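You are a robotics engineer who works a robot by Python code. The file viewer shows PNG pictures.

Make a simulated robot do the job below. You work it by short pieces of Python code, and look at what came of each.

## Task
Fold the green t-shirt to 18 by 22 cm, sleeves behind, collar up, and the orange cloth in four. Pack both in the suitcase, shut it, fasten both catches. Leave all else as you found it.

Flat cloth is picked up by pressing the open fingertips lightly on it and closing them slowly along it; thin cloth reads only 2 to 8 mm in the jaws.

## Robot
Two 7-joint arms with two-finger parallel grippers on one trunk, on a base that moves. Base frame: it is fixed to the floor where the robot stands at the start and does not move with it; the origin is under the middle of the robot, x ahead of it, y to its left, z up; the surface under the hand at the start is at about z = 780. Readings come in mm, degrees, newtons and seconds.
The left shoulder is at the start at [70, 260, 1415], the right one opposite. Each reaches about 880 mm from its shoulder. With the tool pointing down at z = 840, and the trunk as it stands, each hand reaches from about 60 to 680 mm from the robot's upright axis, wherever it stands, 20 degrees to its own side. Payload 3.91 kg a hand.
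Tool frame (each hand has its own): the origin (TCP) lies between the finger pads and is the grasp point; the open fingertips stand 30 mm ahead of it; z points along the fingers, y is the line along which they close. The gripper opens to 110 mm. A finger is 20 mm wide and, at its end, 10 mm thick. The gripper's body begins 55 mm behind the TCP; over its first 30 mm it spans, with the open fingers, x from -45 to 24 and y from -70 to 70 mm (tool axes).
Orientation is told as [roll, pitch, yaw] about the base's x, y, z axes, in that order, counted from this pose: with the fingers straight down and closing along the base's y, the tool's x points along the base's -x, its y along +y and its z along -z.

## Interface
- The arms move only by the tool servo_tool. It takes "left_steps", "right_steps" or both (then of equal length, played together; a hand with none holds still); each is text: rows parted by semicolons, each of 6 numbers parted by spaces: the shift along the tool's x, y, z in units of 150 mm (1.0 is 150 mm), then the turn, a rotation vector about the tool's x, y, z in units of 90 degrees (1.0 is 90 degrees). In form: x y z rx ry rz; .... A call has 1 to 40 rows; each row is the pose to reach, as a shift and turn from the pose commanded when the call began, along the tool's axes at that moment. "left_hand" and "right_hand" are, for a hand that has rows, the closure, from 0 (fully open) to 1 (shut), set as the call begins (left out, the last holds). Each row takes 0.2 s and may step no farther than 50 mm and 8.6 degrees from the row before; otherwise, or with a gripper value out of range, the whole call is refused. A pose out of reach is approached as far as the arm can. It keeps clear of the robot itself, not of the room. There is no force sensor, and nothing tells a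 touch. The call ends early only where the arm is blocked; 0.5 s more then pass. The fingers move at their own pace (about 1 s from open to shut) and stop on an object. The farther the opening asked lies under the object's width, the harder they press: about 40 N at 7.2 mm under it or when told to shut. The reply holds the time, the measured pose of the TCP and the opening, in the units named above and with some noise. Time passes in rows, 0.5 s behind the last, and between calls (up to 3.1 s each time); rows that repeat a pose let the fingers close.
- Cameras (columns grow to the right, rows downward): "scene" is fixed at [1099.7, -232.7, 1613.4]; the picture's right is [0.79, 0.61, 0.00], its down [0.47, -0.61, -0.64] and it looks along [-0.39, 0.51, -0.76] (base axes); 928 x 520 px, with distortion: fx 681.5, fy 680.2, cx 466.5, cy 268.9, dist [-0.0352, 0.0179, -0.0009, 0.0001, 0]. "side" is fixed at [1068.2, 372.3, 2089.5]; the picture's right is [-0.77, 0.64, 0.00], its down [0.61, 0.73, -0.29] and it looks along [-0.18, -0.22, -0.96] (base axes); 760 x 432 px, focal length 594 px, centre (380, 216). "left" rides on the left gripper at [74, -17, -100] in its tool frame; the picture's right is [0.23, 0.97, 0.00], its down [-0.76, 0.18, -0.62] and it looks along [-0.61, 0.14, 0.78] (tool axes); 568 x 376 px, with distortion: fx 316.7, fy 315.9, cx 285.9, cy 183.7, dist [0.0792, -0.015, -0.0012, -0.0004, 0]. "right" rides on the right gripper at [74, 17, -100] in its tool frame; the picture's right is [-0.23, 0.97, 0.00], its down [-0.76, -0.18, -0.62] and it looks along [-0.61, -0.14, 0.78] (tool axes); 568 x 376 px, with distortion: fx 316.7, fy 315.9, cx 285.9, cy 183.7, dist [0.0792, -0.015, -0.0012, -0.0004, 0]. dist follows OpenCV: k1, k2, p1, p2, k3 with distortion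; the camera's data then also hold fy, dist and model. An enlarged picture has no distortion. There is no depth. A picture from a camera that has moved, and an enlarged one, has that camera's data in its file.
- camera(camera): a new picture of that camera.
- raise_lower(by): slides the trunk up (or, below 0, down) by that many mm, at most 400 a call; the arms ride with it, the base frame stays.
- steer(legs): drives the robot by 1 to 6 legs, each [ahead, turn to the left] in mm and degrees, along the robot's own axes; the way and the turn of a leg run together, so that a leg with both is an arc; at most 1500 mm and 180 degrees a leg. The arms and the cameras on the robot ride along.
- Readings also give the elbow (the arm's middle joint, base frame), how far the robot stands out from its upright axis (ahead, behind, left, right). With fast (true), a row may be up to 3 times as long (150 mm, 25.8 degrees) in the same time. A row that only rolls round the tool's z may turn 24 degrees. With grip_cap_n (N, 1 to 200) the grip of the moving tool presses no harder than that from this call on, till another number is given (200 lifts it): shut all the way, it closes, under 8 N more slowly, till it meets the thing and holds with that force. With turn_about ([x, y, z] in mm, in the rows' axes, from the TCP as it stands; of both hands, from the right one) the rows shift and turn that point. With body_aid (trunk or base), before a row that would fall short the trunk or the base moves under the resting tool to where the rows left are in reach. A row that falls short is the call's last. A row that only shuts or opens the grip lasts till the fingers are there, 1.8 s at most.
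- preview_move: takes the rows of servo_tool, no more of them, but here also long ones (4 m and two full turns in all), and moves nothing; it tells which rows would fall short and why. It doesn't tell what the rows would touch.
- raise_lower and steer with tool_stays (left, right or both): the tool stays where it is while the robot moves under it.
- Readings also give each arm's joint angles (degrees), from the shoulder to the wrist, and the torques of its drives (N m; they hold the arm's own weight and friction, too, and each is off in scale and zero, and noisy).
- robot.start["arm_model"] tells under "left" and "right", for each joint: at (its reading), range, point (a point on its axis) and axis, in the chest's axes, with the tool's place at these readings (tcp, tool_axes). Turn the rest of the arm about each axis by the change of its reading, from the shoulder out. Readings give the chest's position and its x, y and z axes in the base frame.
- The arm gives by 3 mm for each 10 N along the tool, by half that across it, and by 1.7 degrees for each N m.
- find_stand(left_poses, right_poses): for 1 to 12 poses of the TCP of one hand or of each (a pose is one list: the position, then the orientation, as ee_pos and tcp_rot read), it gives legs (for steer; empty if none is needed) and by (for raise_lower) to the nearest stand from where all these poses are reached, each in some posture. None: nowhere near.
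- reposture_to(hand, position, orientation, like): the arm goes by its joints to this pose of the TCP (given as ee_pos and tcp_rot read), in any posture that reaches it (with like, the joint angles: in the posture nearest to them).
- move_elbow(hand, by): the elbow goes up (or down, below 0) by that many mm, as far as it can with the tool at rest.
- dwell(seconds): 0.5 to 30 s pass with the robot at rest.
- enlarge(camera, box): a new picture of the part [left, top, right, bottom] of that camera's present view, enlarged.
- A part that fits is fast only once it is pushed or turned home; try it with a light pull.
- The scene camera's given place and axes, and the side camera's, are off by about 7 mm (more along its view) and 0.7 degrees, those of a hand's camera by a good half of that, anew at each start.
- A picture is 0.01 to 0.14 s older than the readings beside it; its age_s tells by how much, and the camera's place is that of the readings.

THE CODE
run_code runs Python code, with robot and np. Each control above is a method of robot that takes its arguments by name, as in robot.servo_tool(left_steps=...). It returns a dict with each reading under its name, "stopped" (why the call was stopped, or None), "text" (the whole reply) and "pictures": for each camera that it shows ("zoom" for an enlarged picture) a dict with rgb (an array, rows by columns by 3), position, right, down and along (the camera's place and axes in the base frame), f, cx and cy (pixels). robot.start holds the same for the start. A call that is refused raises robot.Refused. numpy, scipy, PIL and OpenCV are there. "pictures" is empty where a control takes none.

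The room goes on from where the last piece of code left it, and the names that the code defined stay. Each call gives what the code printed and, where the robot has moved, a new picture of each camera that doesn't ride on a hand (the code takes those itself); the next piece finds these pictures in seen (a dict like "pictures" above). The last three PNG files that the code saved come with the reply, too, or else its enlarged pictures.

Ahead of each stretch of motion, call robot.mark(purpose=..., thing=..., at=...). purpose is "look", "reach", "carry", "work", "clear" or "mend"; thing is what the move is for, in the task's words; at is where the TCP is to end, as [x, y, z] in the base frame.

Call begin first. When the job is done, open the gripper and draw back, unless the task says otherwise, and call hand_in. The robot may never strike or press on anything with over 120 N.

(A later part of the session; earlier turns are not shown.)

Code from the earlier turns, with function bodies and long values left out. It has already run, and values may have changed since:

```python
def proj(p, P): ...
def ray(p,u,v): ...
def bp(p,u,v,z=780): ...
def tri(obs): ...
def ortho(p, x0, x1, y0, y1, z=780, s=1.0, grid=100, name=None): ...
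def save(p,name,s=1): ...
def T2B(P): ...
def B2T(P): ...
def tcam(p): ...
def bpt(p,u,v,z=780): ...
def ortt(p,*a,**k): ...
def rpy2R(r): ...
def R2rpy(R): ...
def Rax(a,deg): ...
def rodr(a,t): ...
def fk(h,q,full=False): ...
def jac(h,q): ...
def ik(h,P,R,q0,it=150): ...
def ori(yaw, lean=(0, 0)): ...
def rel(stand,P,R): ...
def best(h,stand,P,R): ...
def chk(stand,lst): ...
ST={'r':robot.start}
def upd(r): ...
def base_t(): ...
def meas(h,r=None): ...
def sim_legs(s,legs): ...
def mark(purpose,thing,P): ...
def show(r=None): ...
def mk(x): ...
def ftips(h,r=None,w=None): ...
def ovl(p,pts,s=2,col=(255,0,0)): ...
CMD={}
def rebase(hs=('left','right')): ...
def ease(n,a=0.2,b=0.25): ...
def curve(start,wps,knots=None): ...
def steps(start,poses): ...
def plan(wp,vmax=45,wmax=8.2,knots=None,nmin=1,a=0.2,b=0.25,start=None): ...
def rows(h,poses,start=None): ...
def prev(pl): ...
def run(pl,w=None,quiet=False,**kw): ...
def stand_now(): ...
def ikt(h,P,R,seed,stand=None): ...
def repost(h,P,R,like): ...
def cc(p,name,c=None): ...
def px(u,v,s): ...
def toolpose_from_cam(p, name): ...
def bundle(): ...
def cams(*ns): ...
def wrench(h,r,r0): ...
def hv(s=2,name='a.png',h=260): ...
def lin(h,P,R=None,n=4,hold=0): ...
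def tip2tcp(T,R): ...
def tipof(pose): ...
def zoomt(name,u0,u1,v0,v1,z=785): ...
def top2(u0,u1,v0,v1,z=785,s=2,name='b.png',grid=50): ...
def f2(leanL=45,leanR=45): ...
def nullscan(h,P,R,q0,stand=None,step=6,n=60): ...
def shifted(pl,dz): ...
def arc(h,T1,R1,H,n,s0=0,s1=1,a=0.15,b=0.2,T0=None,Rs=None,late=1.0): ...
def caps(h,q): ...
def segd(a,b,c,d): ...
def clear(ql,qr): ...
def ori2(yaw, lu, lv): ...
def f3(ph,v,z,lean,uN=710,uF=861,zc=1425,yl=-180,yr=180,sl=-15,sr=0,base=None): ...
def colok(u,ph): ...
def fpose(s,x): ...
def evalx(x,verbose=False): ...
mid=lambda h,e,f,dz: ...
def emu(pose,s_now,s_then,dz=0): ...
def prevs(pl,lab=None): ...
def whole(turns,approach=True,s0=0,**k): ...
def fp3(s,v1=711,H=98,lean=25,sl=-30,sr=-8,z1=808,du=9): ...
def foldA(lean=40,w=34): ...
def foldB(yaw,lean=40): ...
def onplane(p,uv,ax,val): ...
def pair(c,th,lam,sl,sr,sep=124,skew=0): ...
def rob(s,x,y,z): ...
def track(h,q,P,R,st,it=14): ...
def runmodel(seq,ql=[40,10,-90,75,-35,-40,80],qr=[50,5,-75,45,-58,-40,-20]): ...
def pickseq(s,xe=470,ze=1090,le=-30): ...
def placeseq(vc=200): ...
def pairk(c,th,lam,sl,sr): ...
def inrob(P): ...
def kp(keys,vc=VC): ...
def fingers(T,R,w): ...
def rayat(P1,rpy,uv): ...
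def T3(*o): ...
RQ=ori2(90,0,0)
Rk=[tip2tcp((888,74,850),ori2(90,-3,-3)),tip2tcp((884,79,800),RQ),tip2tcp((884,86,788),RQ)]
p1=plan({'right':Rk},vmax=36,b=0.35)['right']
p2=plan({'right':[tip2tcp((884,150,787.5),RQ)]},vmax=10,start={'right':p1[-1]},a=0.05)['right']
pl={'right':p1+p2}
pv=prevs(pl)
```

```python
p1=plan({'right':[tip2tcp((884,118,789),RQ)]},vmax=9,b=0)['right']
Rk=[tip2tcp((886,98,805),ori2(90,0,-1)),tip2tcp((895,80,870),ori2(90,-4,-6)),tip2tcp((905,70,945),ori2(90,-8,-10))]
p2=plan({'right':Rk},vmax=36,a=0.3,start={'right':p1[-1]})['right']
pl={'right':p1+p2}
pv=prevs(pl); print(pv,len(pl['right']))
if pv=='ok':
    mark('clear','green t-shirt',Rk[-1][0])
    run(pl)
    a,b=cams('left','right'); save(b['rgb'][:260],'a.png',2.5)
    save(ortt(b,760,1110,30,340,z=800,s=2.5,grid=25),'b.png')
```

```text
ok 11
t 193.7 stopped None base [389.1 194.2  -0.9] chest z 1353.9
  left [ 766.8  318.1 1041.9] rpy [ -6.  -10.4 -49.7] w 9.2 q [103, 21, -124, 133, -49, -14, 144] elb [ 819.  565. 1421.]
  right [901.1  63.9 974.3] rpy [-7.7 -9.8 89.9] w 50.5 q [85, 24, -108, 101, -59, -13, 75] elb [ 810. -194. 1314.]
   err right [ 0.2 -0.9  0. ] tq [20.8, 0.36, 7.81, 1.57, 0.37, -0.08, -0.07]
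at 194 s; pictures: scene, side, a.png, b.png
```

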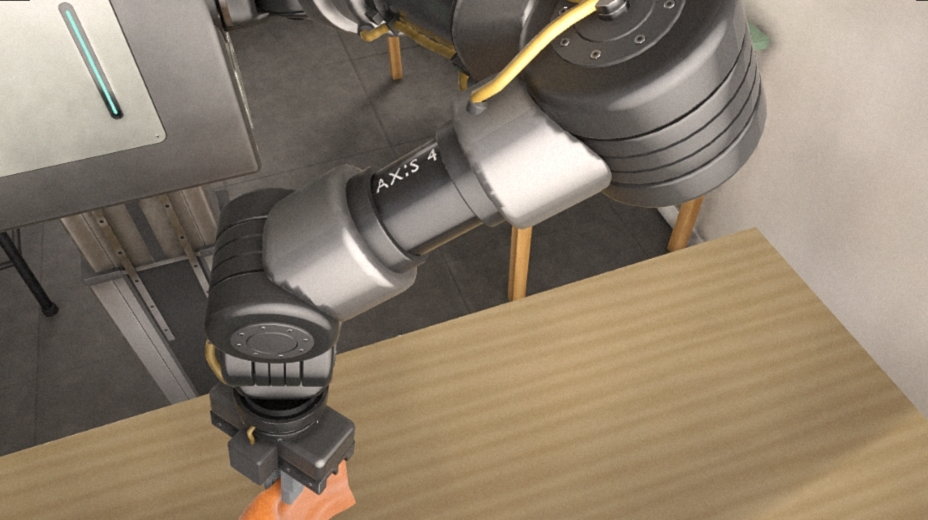

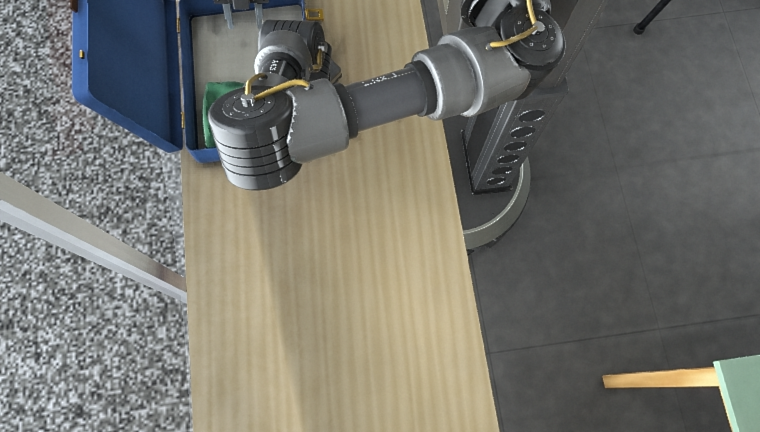

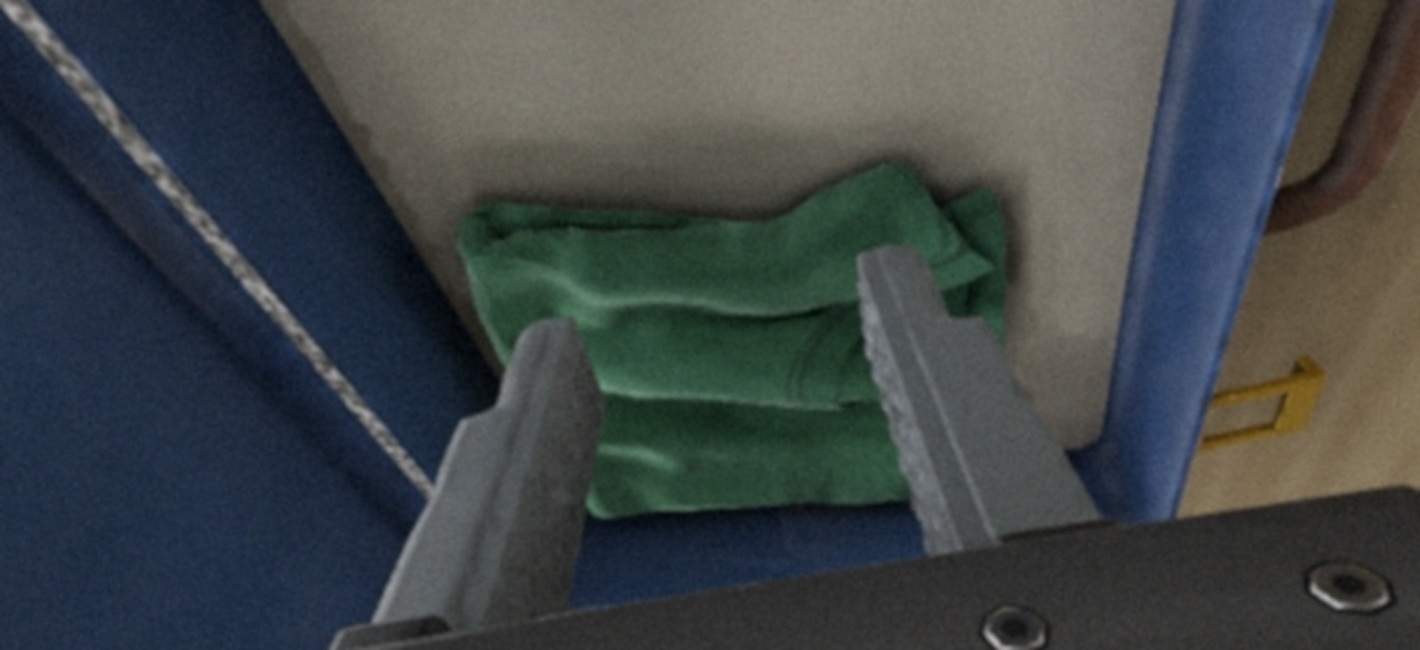

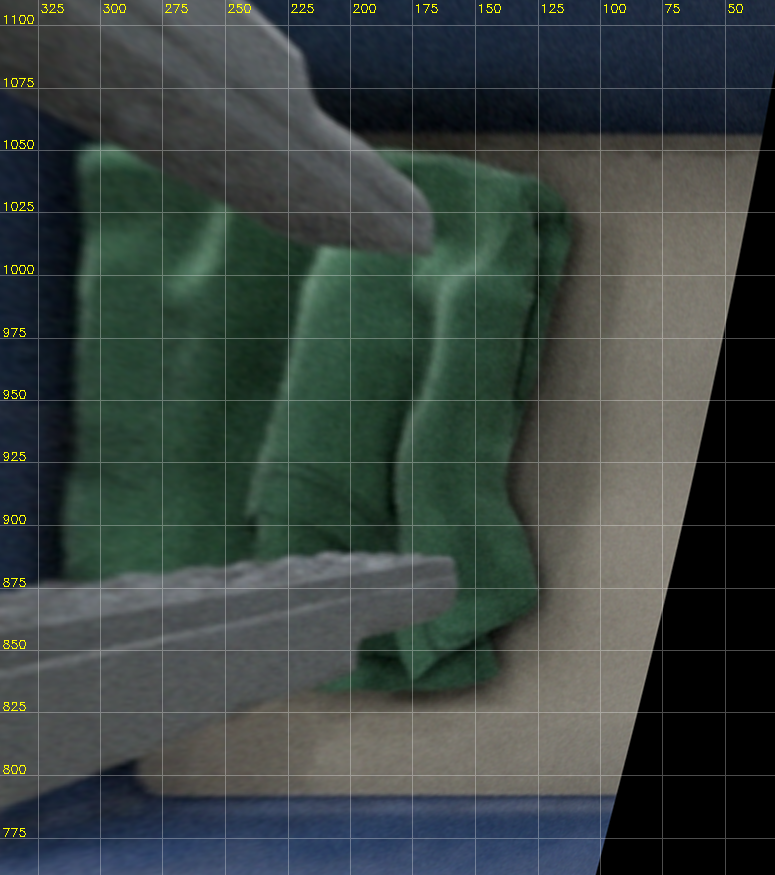

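```python
Z=cc(robot.enlarge(camera='left',box=[290,60,470,230])['pictures']['zoom'],'left')
A=cc(robot.enlarge(camera='side',box=[190,65,260,160])['pictures']['zoom'],'side')
Y=cc(robot.enlarge(camera='right',box=[170,50,420,216])['pictures']['zoom'],'right')
save(Z['rgb'],'a.png',2); save(A['rgb'],'b.png',1.5); save(Y['rgb'],'c.png',2)
```

```text
at 194 s; pictures: a.png, b.png, c.png
```

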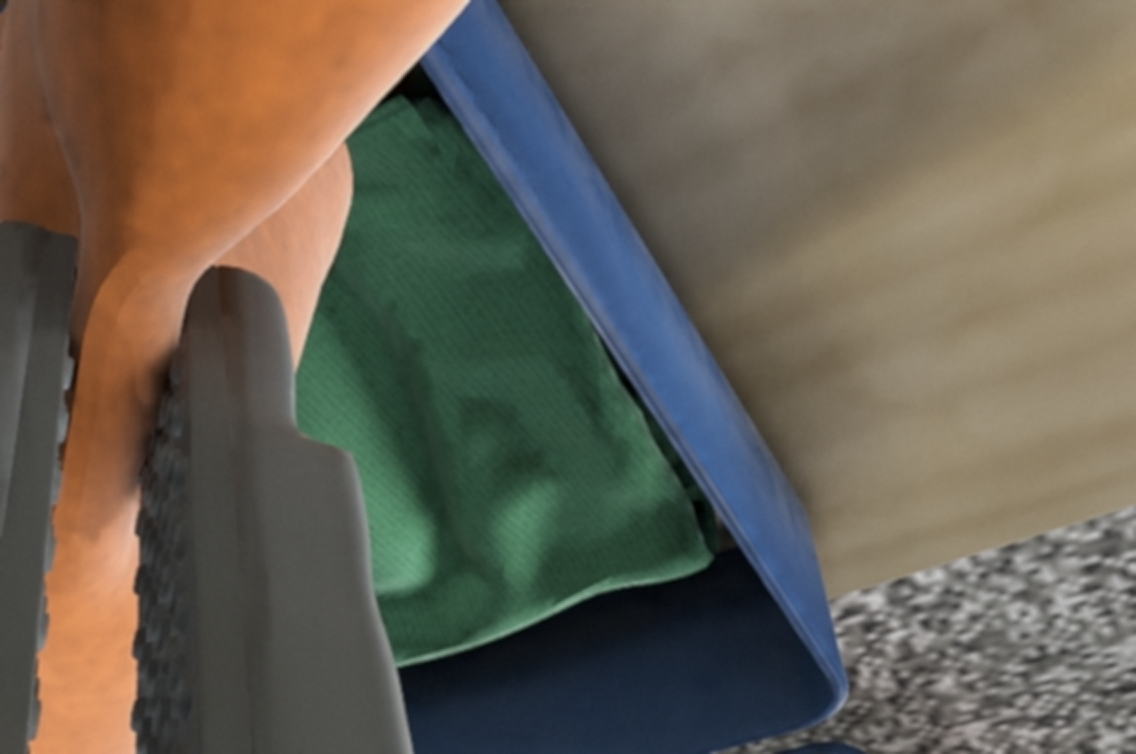

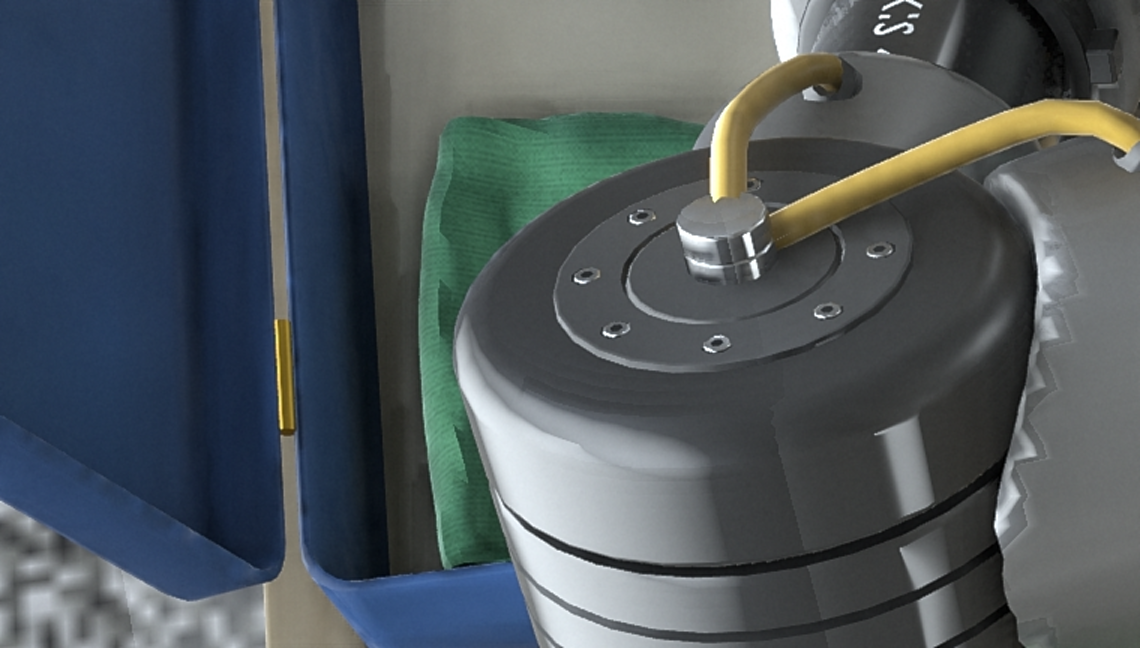

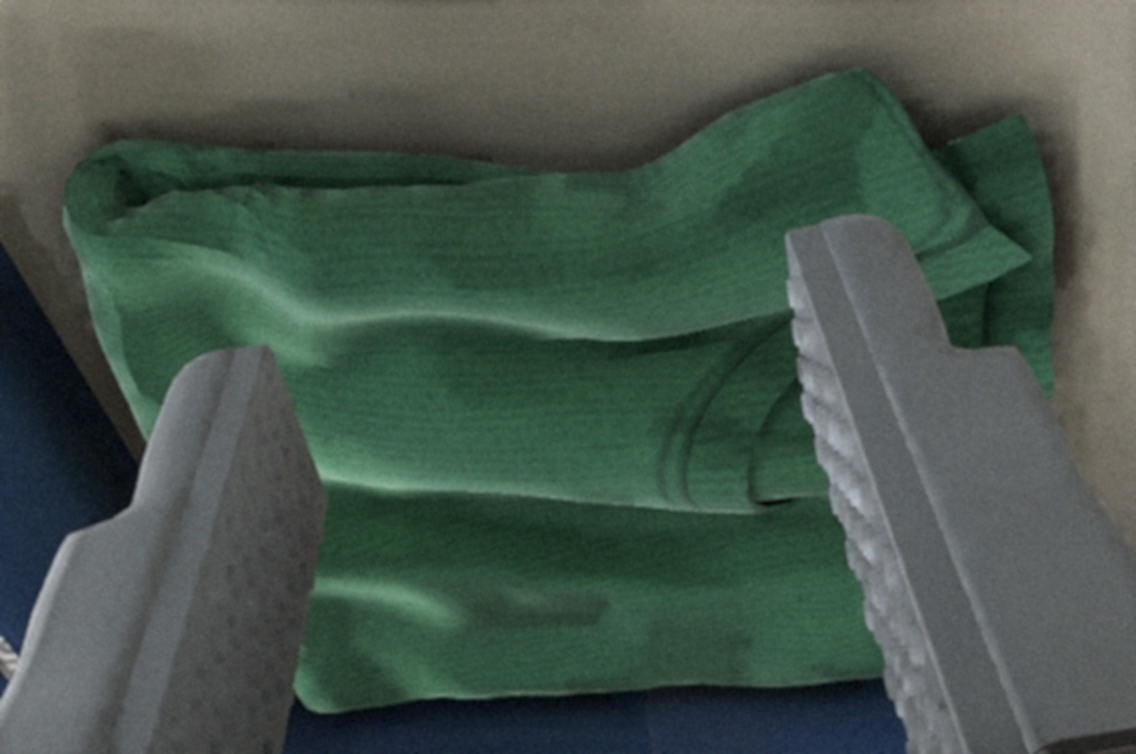

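```python
RQ=ori2(90,-3,-12)
Rk=[tip2tcp((925,165,915),ori2(90,-5,-12)),tip2tcp((938,207,862),RQ),tip2tcp((938,207,835),RQ),tip2tcp((938,201,810),RQ)]
p1=plan({'right':Rk},vmax=34,b=0.45)['right']
pl={'right':p1}
pv=prevs(pl); print(pv,len(pl['right']))
r=ST['r']; runmodel([(i,{'left':CMD['left'],'right':p1[i]},stand_now()) for i in (2,4,len(p1)-1)],r['left_joint angles'],r['right_joint angles'])
if pv=='ok':
    mark('mend','green t-shirt',p1[-1][0])
    run(pl,w={'right':54})
    a,b=hv()
```

```text
ok 10
2 [  99.   24. -117.  133.  -55.  -14.  143.] 11 [  84.   13. -110.   90.  -56.   -9.   76.] 23 (159, 'body', 'body')
4 [  99.   25. -117.  133.  -56.  -14.  143.] 11 [  79.    5. -108.   76.  -57.   -6.   70.] 15 (139, 'body', 'j6')
9 [  99.   25. -117.  133.  -56.  -14.  143.] 11 [  67.   -1. -103.   54.  -55.   -7.   53.] 9 (146, 'body', 'j5')
t 196.1 stopped None base [389.1 194.2  -0.9] chest z 1352.6
  left [ 766.7  318.  1041.9] rpy [ -6.  -10.4 -49.7] w 9.2 q [104, 21, -123, 133, -49, -14, 144] elb [ 819.  566. 1421.]
  right [936.3 193.8 839.2] rpy [ -2.7 -12.1  89.8] w 54.4 q [70, -2, -113, 57, -49, -2, 60] elb [ 808.  -30. 1215.]
   err right [-0.2 -1.  -0.1] tq [22.18, -1.34, 5.9, 0.6, 0.48, -0.13, -0.06]
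at 196 s; pictures: scene, side, a.png
```

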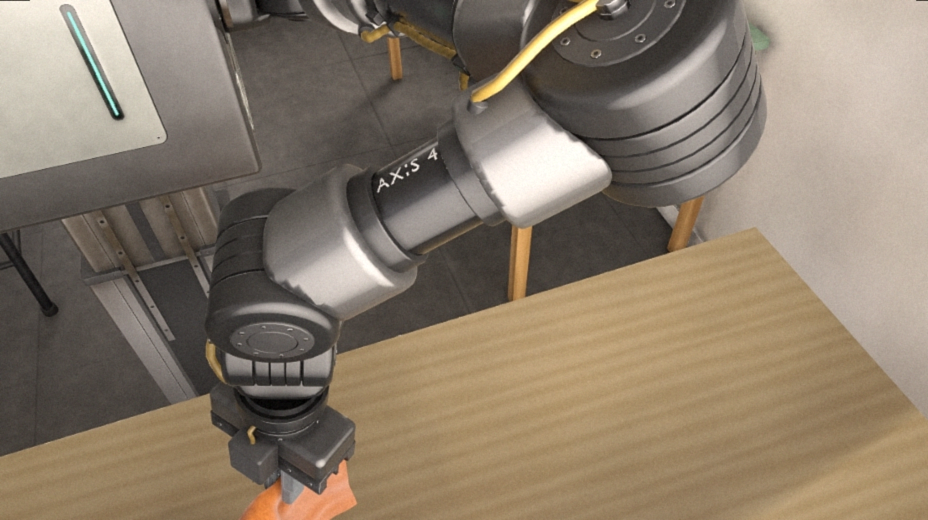

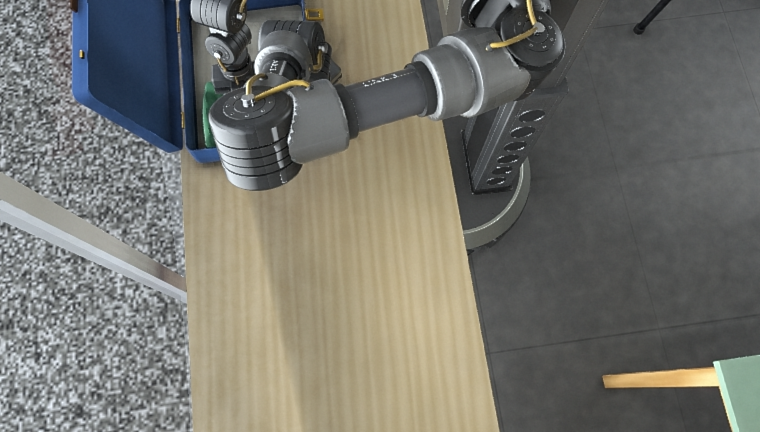

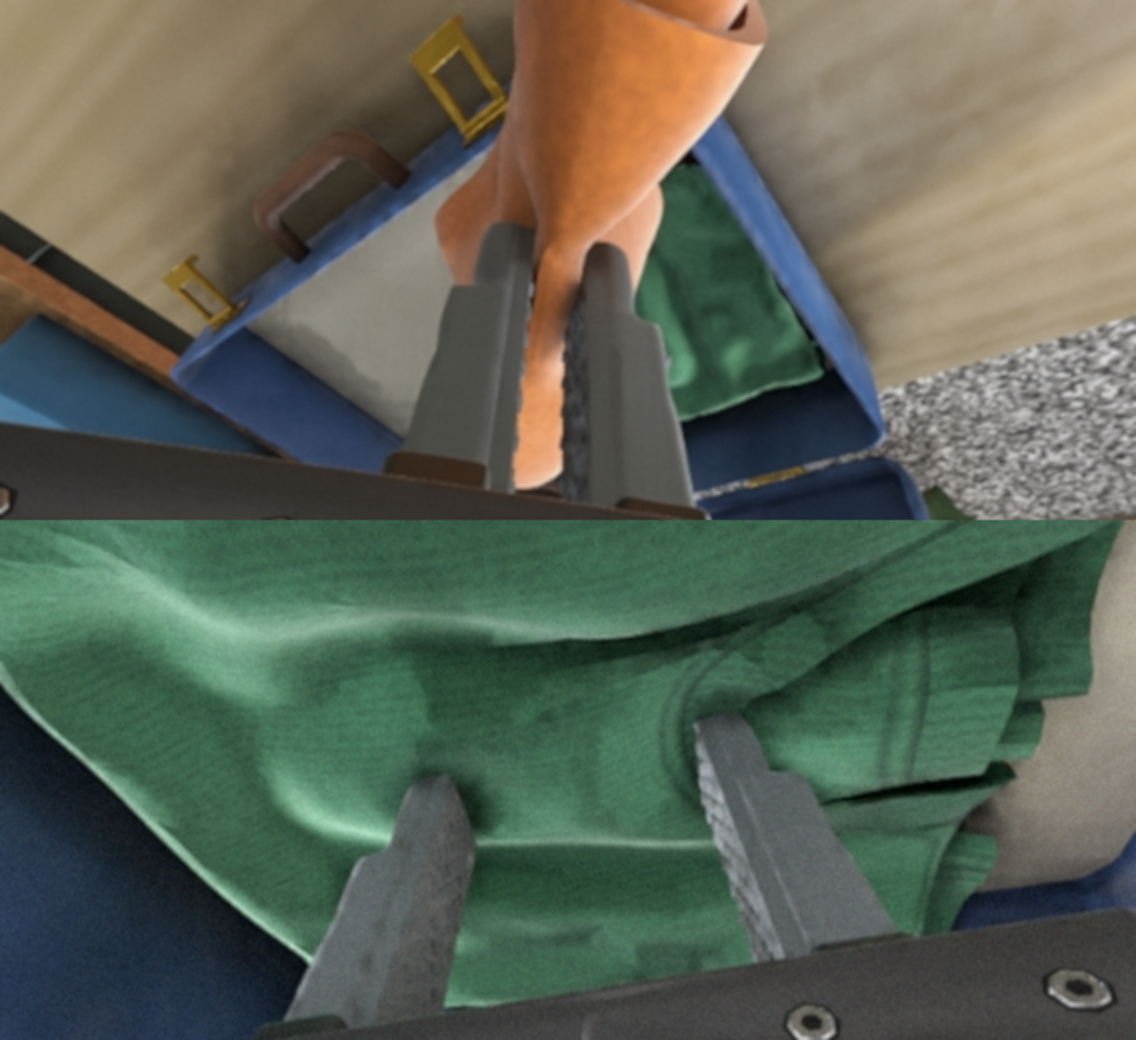

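```python
Rk=[tip2tcp((938,195,810),RQ),tip2tcp((937,190,830),RQ),tip2tcp((925,150,890),ori2(90,-5,-12)),tip2tcp((905,75,945),ori2(90,-8,-10))]
pl=plan({'right':Rk},vmax=34,a=0.3,knots=[0,.08,.22,.58,1])
pv=prevs(pl); print(pv,len(pl['right']))
if pv=='ok':
    mark('clear','green t-shirt',Rk[-1][0])
    run(pl,w={'right':80})
    a,b=cams('left','right'); save(b['rgb'][:260],'a.png',2.5)
    save(ortt(b,760,1110,30,340,z=800,s=2.5,grid=25),'b.png')
```

```text
ok 9
t 198.7 stopped None base [389.1 194.2  -0.9] chest z 1353.3
  left [ 766.6  318.3 1041.9] rpy [ -6.1 -10.4 -49.7] w 9.2 q [104, 21, -123, 133, -49, -14, 144] elb [ 819.  566. 1421.]
  right [900.8  69.2 974. ] rpy [-7.7 -9.8 90.1] w 80.5 q [85, 23, -108, 101, -59, -13, 75] elb [ 812. -190. 1315.]
   err right [-0.  -0.7 -0.3] tq [21.03, -0.16, 7.93, 0.8, 0.45, -0.04, -0.14]
at 199 s; pictures: scene, side, a.png, b.png
```

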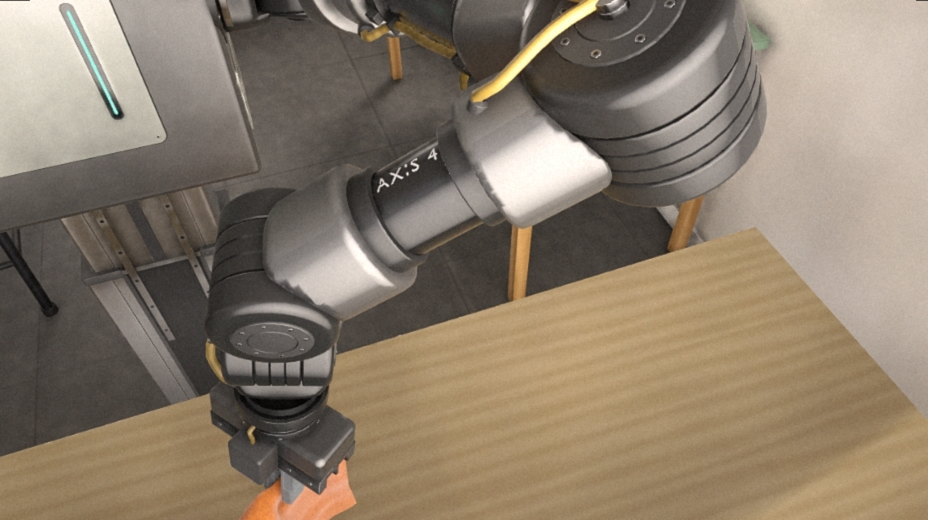

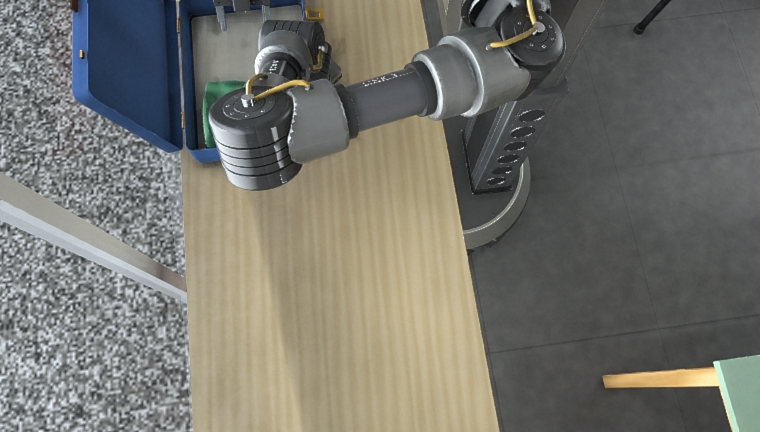

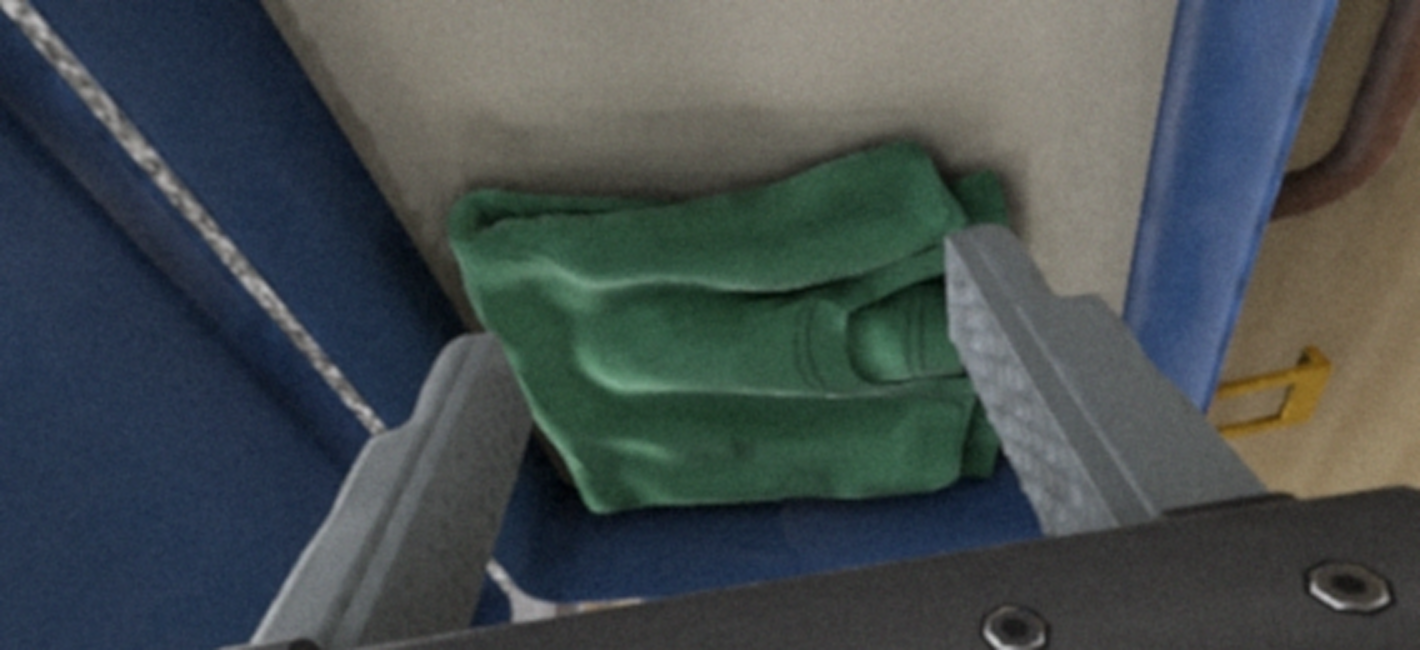

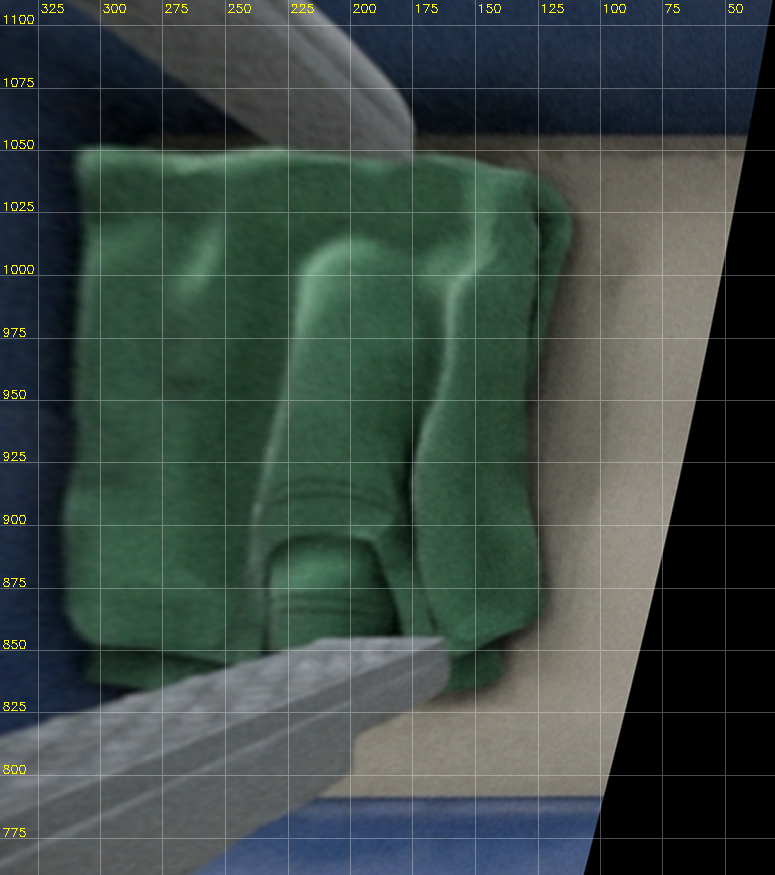

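```python
s=stand_now(); r=ST['r']
CV=16
ck=[((835,1012),-6),((822,915),-4),((850,905),-4),((900,880),-6),((945,835),-10),((972,803),-14)]
def cp(k,sl=3): (u,z),l=k; return tip2tcp((u,CV,z),ori2(-90.5,l,sl))
for th in (-14,-18,-22):
    s2=(s[0],s[1],s[2]+th)
    K=[emu(cp(k),s[:3],s2) for k in ck]
    Rw_=tip2tcp(rob(s,455,-225,955),ori2(90,-10,-6))
    print(th,prevs({'left':K,'right':[Rw_]*len(K)}))
    Rw2=emu(Rw_,s2,s[:3])
    runmodel([(k,{'left':cp(k),'right':Rw2},(*s2,s[3])) for k in ck],r['left_joint angles'],r['right_joint angles'])
```

```text
-14 ok
((835, 1012), -6) [  97.   -9. -110.   90.  -69.    0.  114.] 1 [  91.   38. -117.  121.  -58.  -21.   77.] 23 (73, 'j6', 'j6')
((822, 915), -4) [  81.   -9. -109.   81.  -70.  -10.  105.] 1 [  91.   38. -117.  121.  -58.  -21.   77.] 23 (66, 'j6', 'j6')
((850, 905), -4) [  80.   -9. -108.   74.  -69.  -10.   98.] 1 [  91.   38. -117.  121.  -58.  -21.   77.] 23 (82, 'j6', 'j6')
((900, 880), -6) [  75.   -9. -105.   60.  -68.  -12.   84.] 1 [  91.   38. -117.  121.  -58.  -21.   77.] 23 (96, 'j6', 'body')
((945, 835), -10) [ 65. -11. -90.  40. -65. -26.  60.] -1 [  91.   38. -117.  121.  -58.  -21.   77.] 23 (114, 'j6', 'body')
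((972, 803), -14) [ 51. -11. -56.  34. -46. -56.  18.] -1 [  91.   38. -117.  121.  -58.  -21.   77.] 23 (130, 'j6', 'body')
-18 ok
((835, 1012), -6) [  98.   -5. -112.   95.  -67.   -0.  118.] 5 [  91.   38. -117.  121.  -58.  -21.   77.] 23 (103, 'j6', 'j6')
((822, 915), -4) [  83.   -5. -111.   86.  -67.  -10.  110.] 5 [  91.   38. -117.  121.  -58.  -21.   77.] 23 (96, 'j6', 'j6')
((850, 905), -4) [  82.   -4. -111.   80.  -67.   -9.  103.] 6 [  91.   38. -117.  121.  -58.  -21.   77.] 23 (113, 'j6', 'j6')
((900, 880), -6) [  78.   -4. -109.   68.  -66.  -11.   91.] 6 [  91.   38. -117.  121.  -58.  -21.   77.] 23 (130, 'j6', 'body')
((945, 835), -10) [  69.   -5. -101.   51.  -64.  -20.   73.] 5 [  91.   38. -117.  121.  -58.  -21.   77.] 23 (148, 'j6', 'body')
((972, 803), -14) [ 60.  -6. -86.  38. -58. -33.  52.] 4 [  91.   38. -117.  121.  -58.  -21.   77.] 23 (165, 'j6', 'body')
-22 ok
((835, 1012), -6) [ 100.   -1. -115.  100.  -65.   -1.  123.] 9 [  91.   38. -117.  121.  -58.  -21.   77.] 23 (133, 'j6', 'j6')
((822, 915), -4) [  85.   -1. -114.   91.  -66.  -11.  115.] 9 [  91.   38. -117.  121.  -58.  -21.   77.] 23 (127, 'j6', 'j6')
((850, 905), -4) [  83.    0. -113.   86.  -65.  -10.  108.] 10 [  91.   38. -117.  121.  -58.  -21.   77.] 23 (144, 'j6', 'j6')
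((900, 880), -6) [  79.    1. -112.   75.  -64.  -11.   97.] 11 [  91.   38. -117.  121.  -58.  -21.   77.] 23 (164, 'j6', 'body')
((945, 835), -10) [  71.    0. -107.   59.  -62.  -17.   82.] 10 [  91.   38. -117.  121.  -58.  -21.   77.] 23 (182, 'j6', 'body')
((972, 803), -14) [ 64.  -1. -98.  48. -59. -26.  68.] 9 [  91.   38. -117.  121.  -58.  -21.   77.] 23 (196, 'j6', 'body')
at 199 s; pictures: scene, side
```

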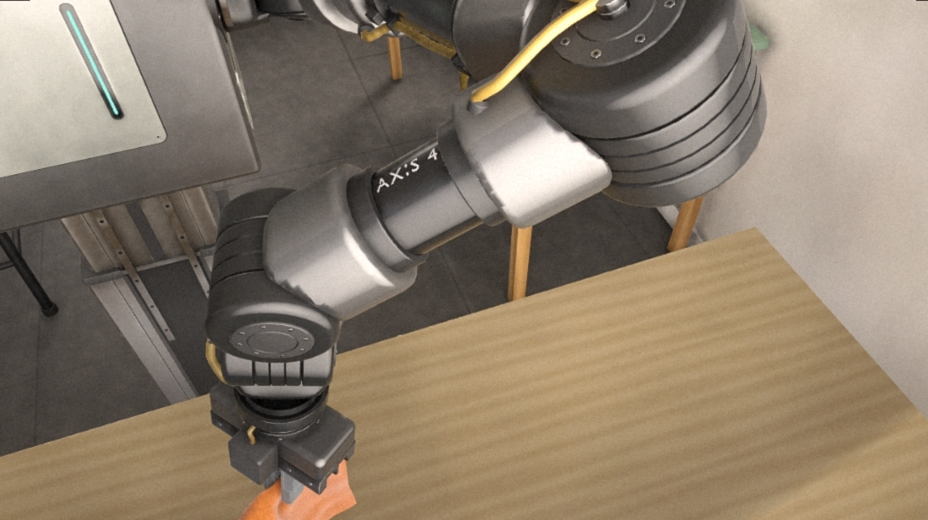

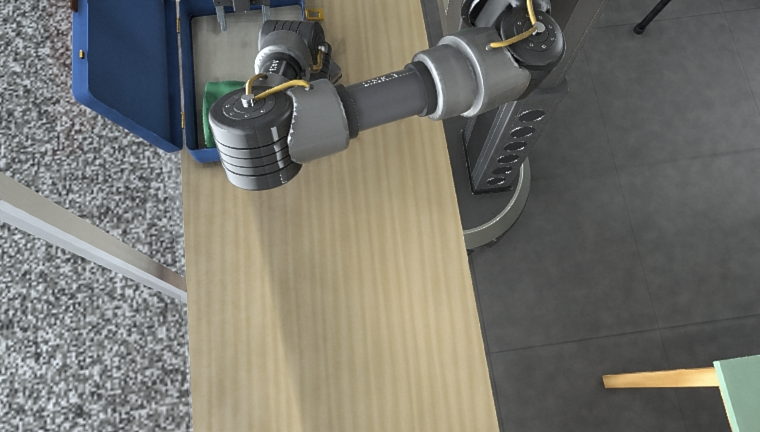

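```python
s=stand_now(); s2=(s[0],s[1],s[2]-19)
Lp=emu(cp(((845,1012),-6)),s[:3],s2); print(tipof(Lp).round())
Rw_=tip2tcp(rob(s,455,-220,965),ori2(90,-10,-6))
pl=plan({'left':[Lp],'right':[Rw_]},vmax=30)
pv=prevs(pl); print(pv,len(pl['left']))
if pv=='ok':
    mark('carry','orange cloth',cp(ck[-1])[0])
    run(pl,w={'right':30})
    a,b=cams('left','right'); save(a['rgb'][:280],'a.png',2.5)
```

```text
[ 878.  174. 1012.]
ok 8
t 200.8 stopped None base [389.1 194.2  -0.9] chest z 1355.3
  left [ 874.3  174.2 1042.2] rpy [  6.2  -3.  -71.7] w 9.0 q [104, -7, -122, 96, -56, 4, 121] elb [ 825.  378. 1431.]
  right [835.2 -36.8 994.2] rpy [-9.8 -6.1 89.9] w 32.2 q [89, 39, -112, 122, -63, -21, 78] elb [ 765. -284. 1336.]
   err left [-0.4 -0.4  0.4] tq [20.04, 4.43, 5.84, -1.32, 0.12, -0.36, -0.18]
   err right [-0.2 -0.8 -0.2] tq [18.36, 0.21, 6.29, 1.31, 0.17, -0.15, -0.05]
at 201 s; pictures: scene, side, a.png
```

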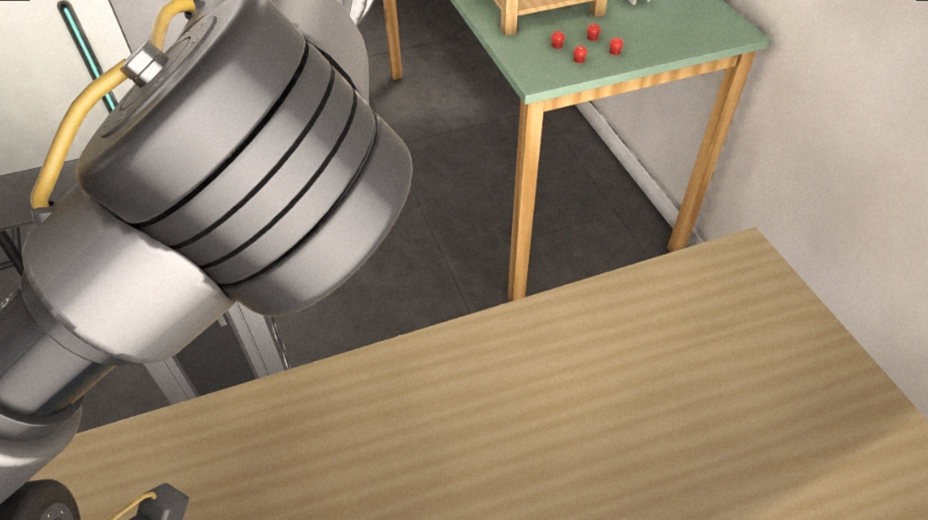

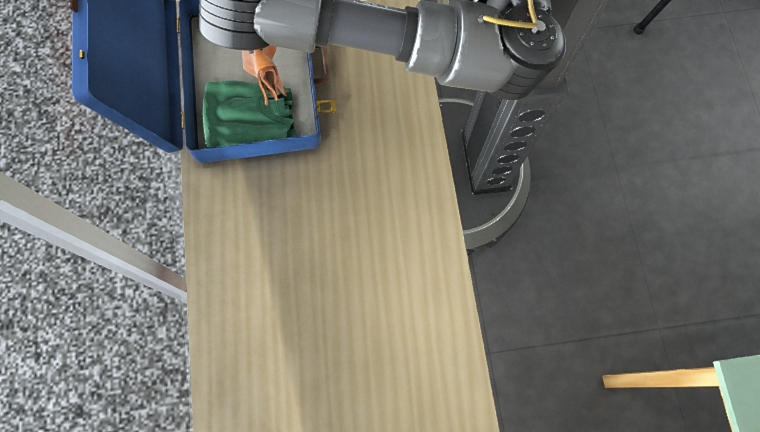

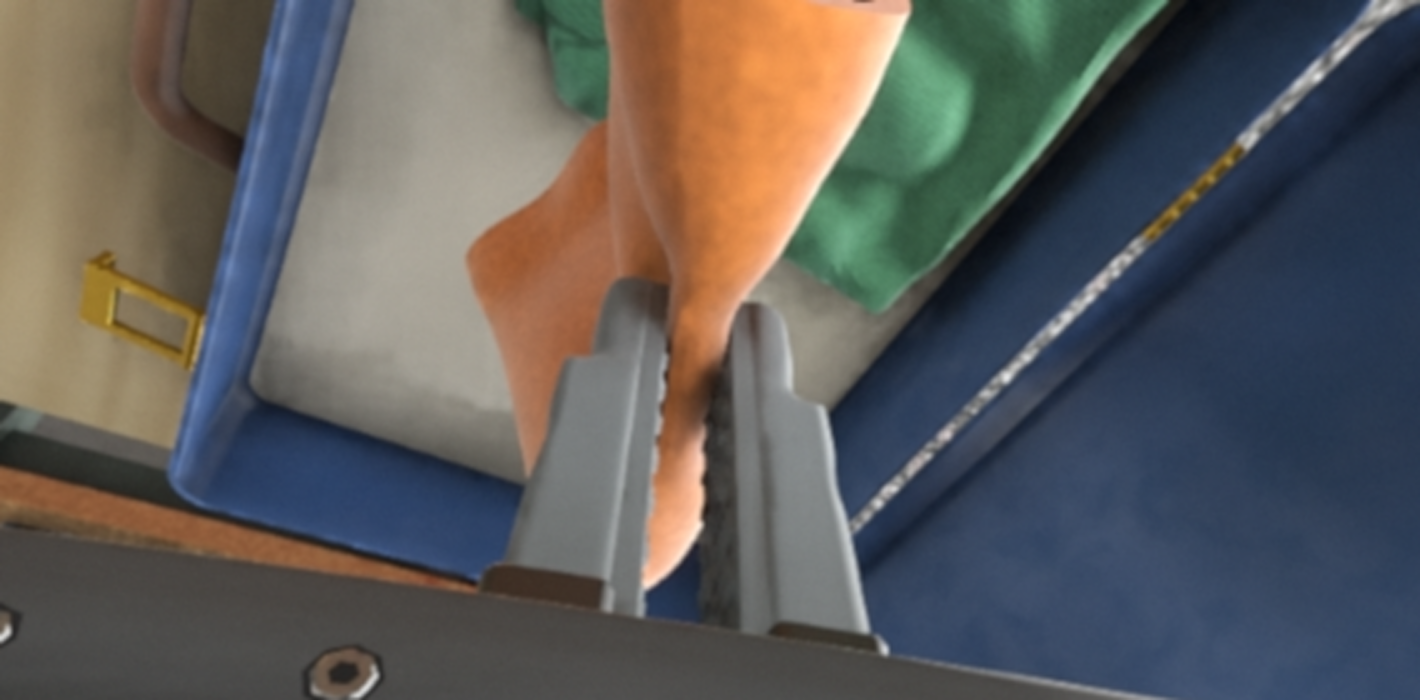

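```python
A=cc(robot.enlarge(camera='side',box=[190,35,330,160])['pictures']['zoom'],'side')
save(A['rgb'],'b.png',2)
A2=cc(robot.enlarge(camera='side',box=[225,40,315,110])['pictures']['zoom'],'side')
save(A2['rgb'],'a.png',1.5)
```

```text
at 201 s; pictures: b.png, a.png
```

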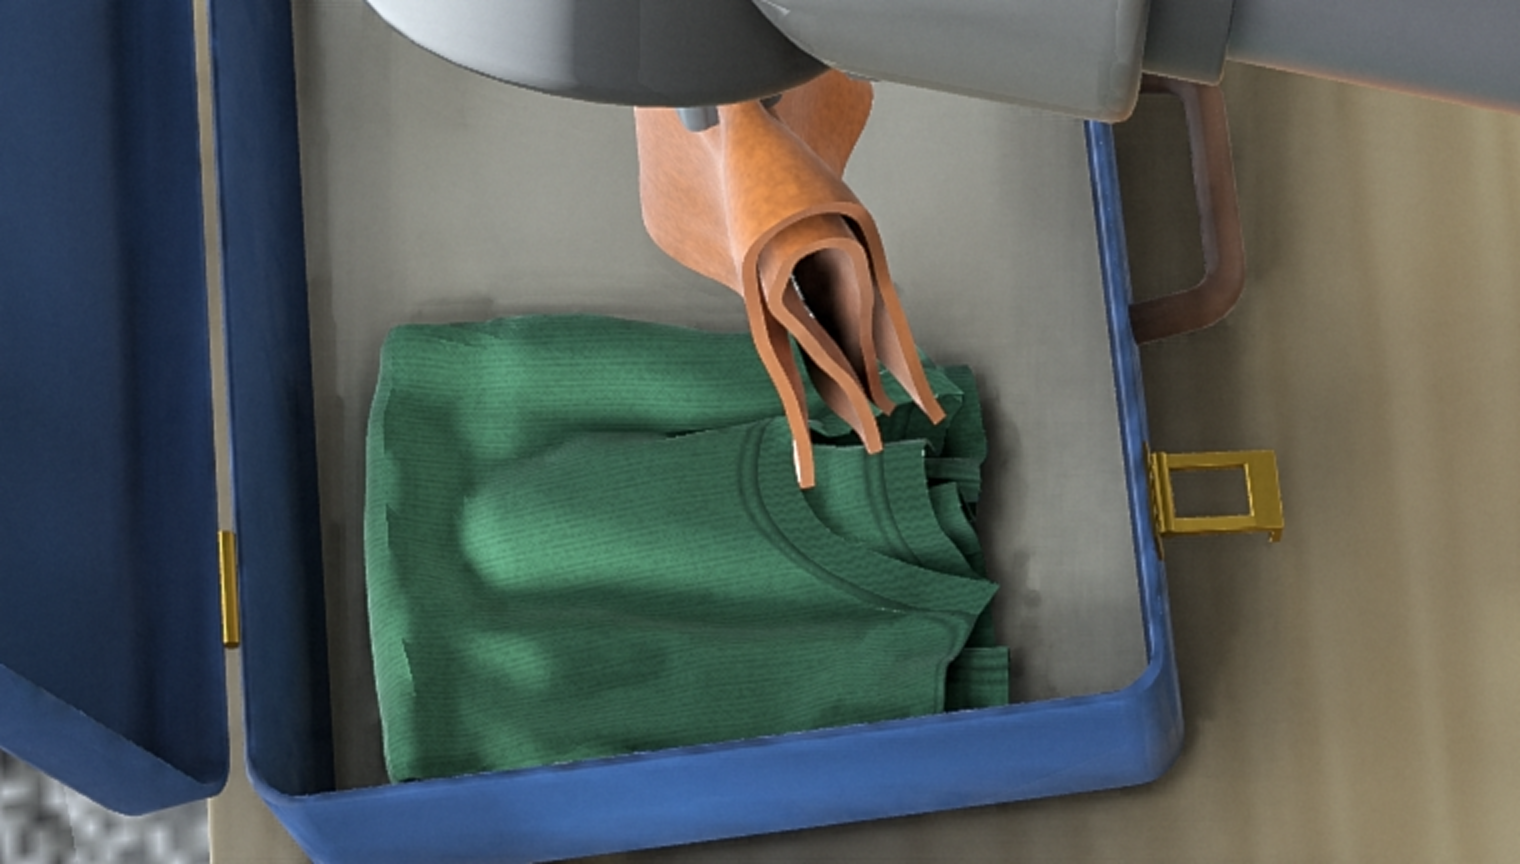

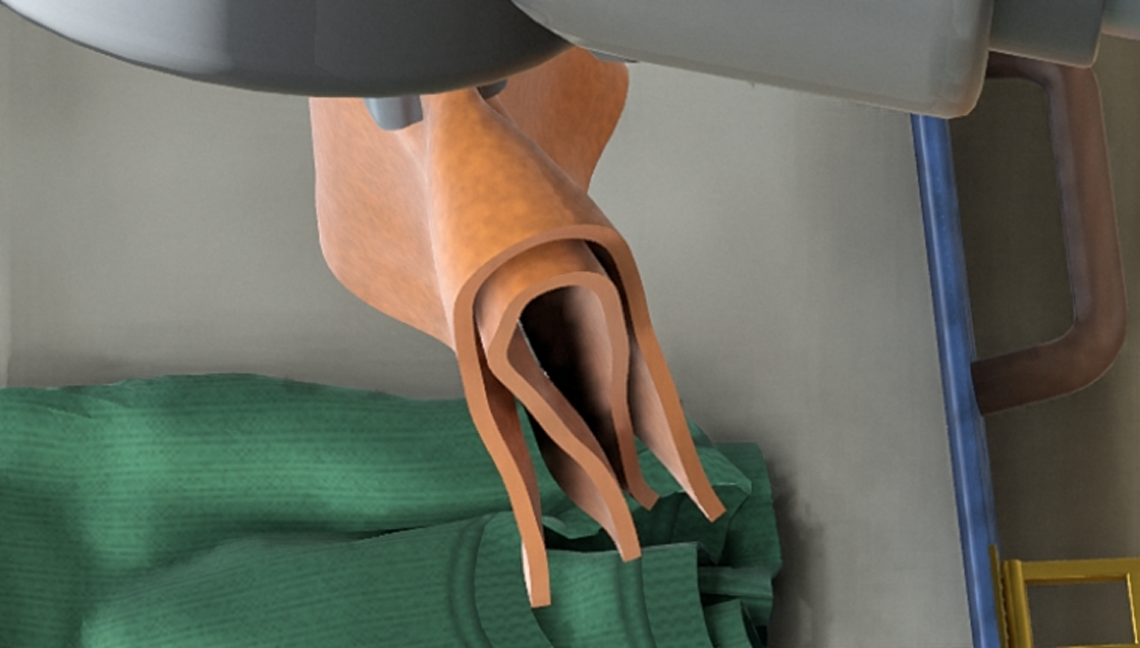

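```python
r=upd(robot.steer(legs=[[0,-19]])); rebase(); show()
print(tipof(CMD['left']).round(1))
pl=plan({'left':[cp(((834,960),-4)),cp(((828,922),-2))]},vmax=26)
pv=prevs(pl); print(pv,len(pl['left']))
if pv=='ok':
    run(pl)
    a,b=hv()
    A=cc(robot.enlarge(camera='side',box=[180,0,350,97])['pictures']['zoom'],'side'); save(A['rgb'],'b.png',1.5)
```

```text
t 202.9 stopped None base [390.1 195.2 -19.7] chest z 1355.4
  left [ 841.2   17.1 1042.4] rpy [  6.2  -2.9 -90.9] w 8.8 q [104, -7, -122, 96, -56, 4, 121] elb [ 861.  224. 1432.]
  right [ 735.5 -169.3  994.1] rpy [-9.7 -6.1 70.7] w 30.4 q [88, 39, -112, 121, -63, -21, 78] elb [ 587. -381. 1336.]
[ 844.4   15.5 1012.6]
ok 5
t 205.3 stopped None base [390.  195.1 -19.7] chest z 1355.4
  left [826.4  16.8 952. ] rpy [  2.1  -2.8 -90.6] w 8.8 q [92, -8, -126, 88, -52, 1, 116] elb [ 865.  216. 1353.]
  right [ 734.5 -170.2  994.1] rpy [-9.8 -6.1 70.8] w 30.4 q [88, 39, -112, 121, -63, -21, 78] elb [ 587. -381. 1336.]
   err left [-0.6 -0.8  0.1] tq [19.36, 1.99, 4.78, -0.24, -0.09, -0.04, -0.28]
at 207 s; pictures: scene, side, a.png, b.png
```

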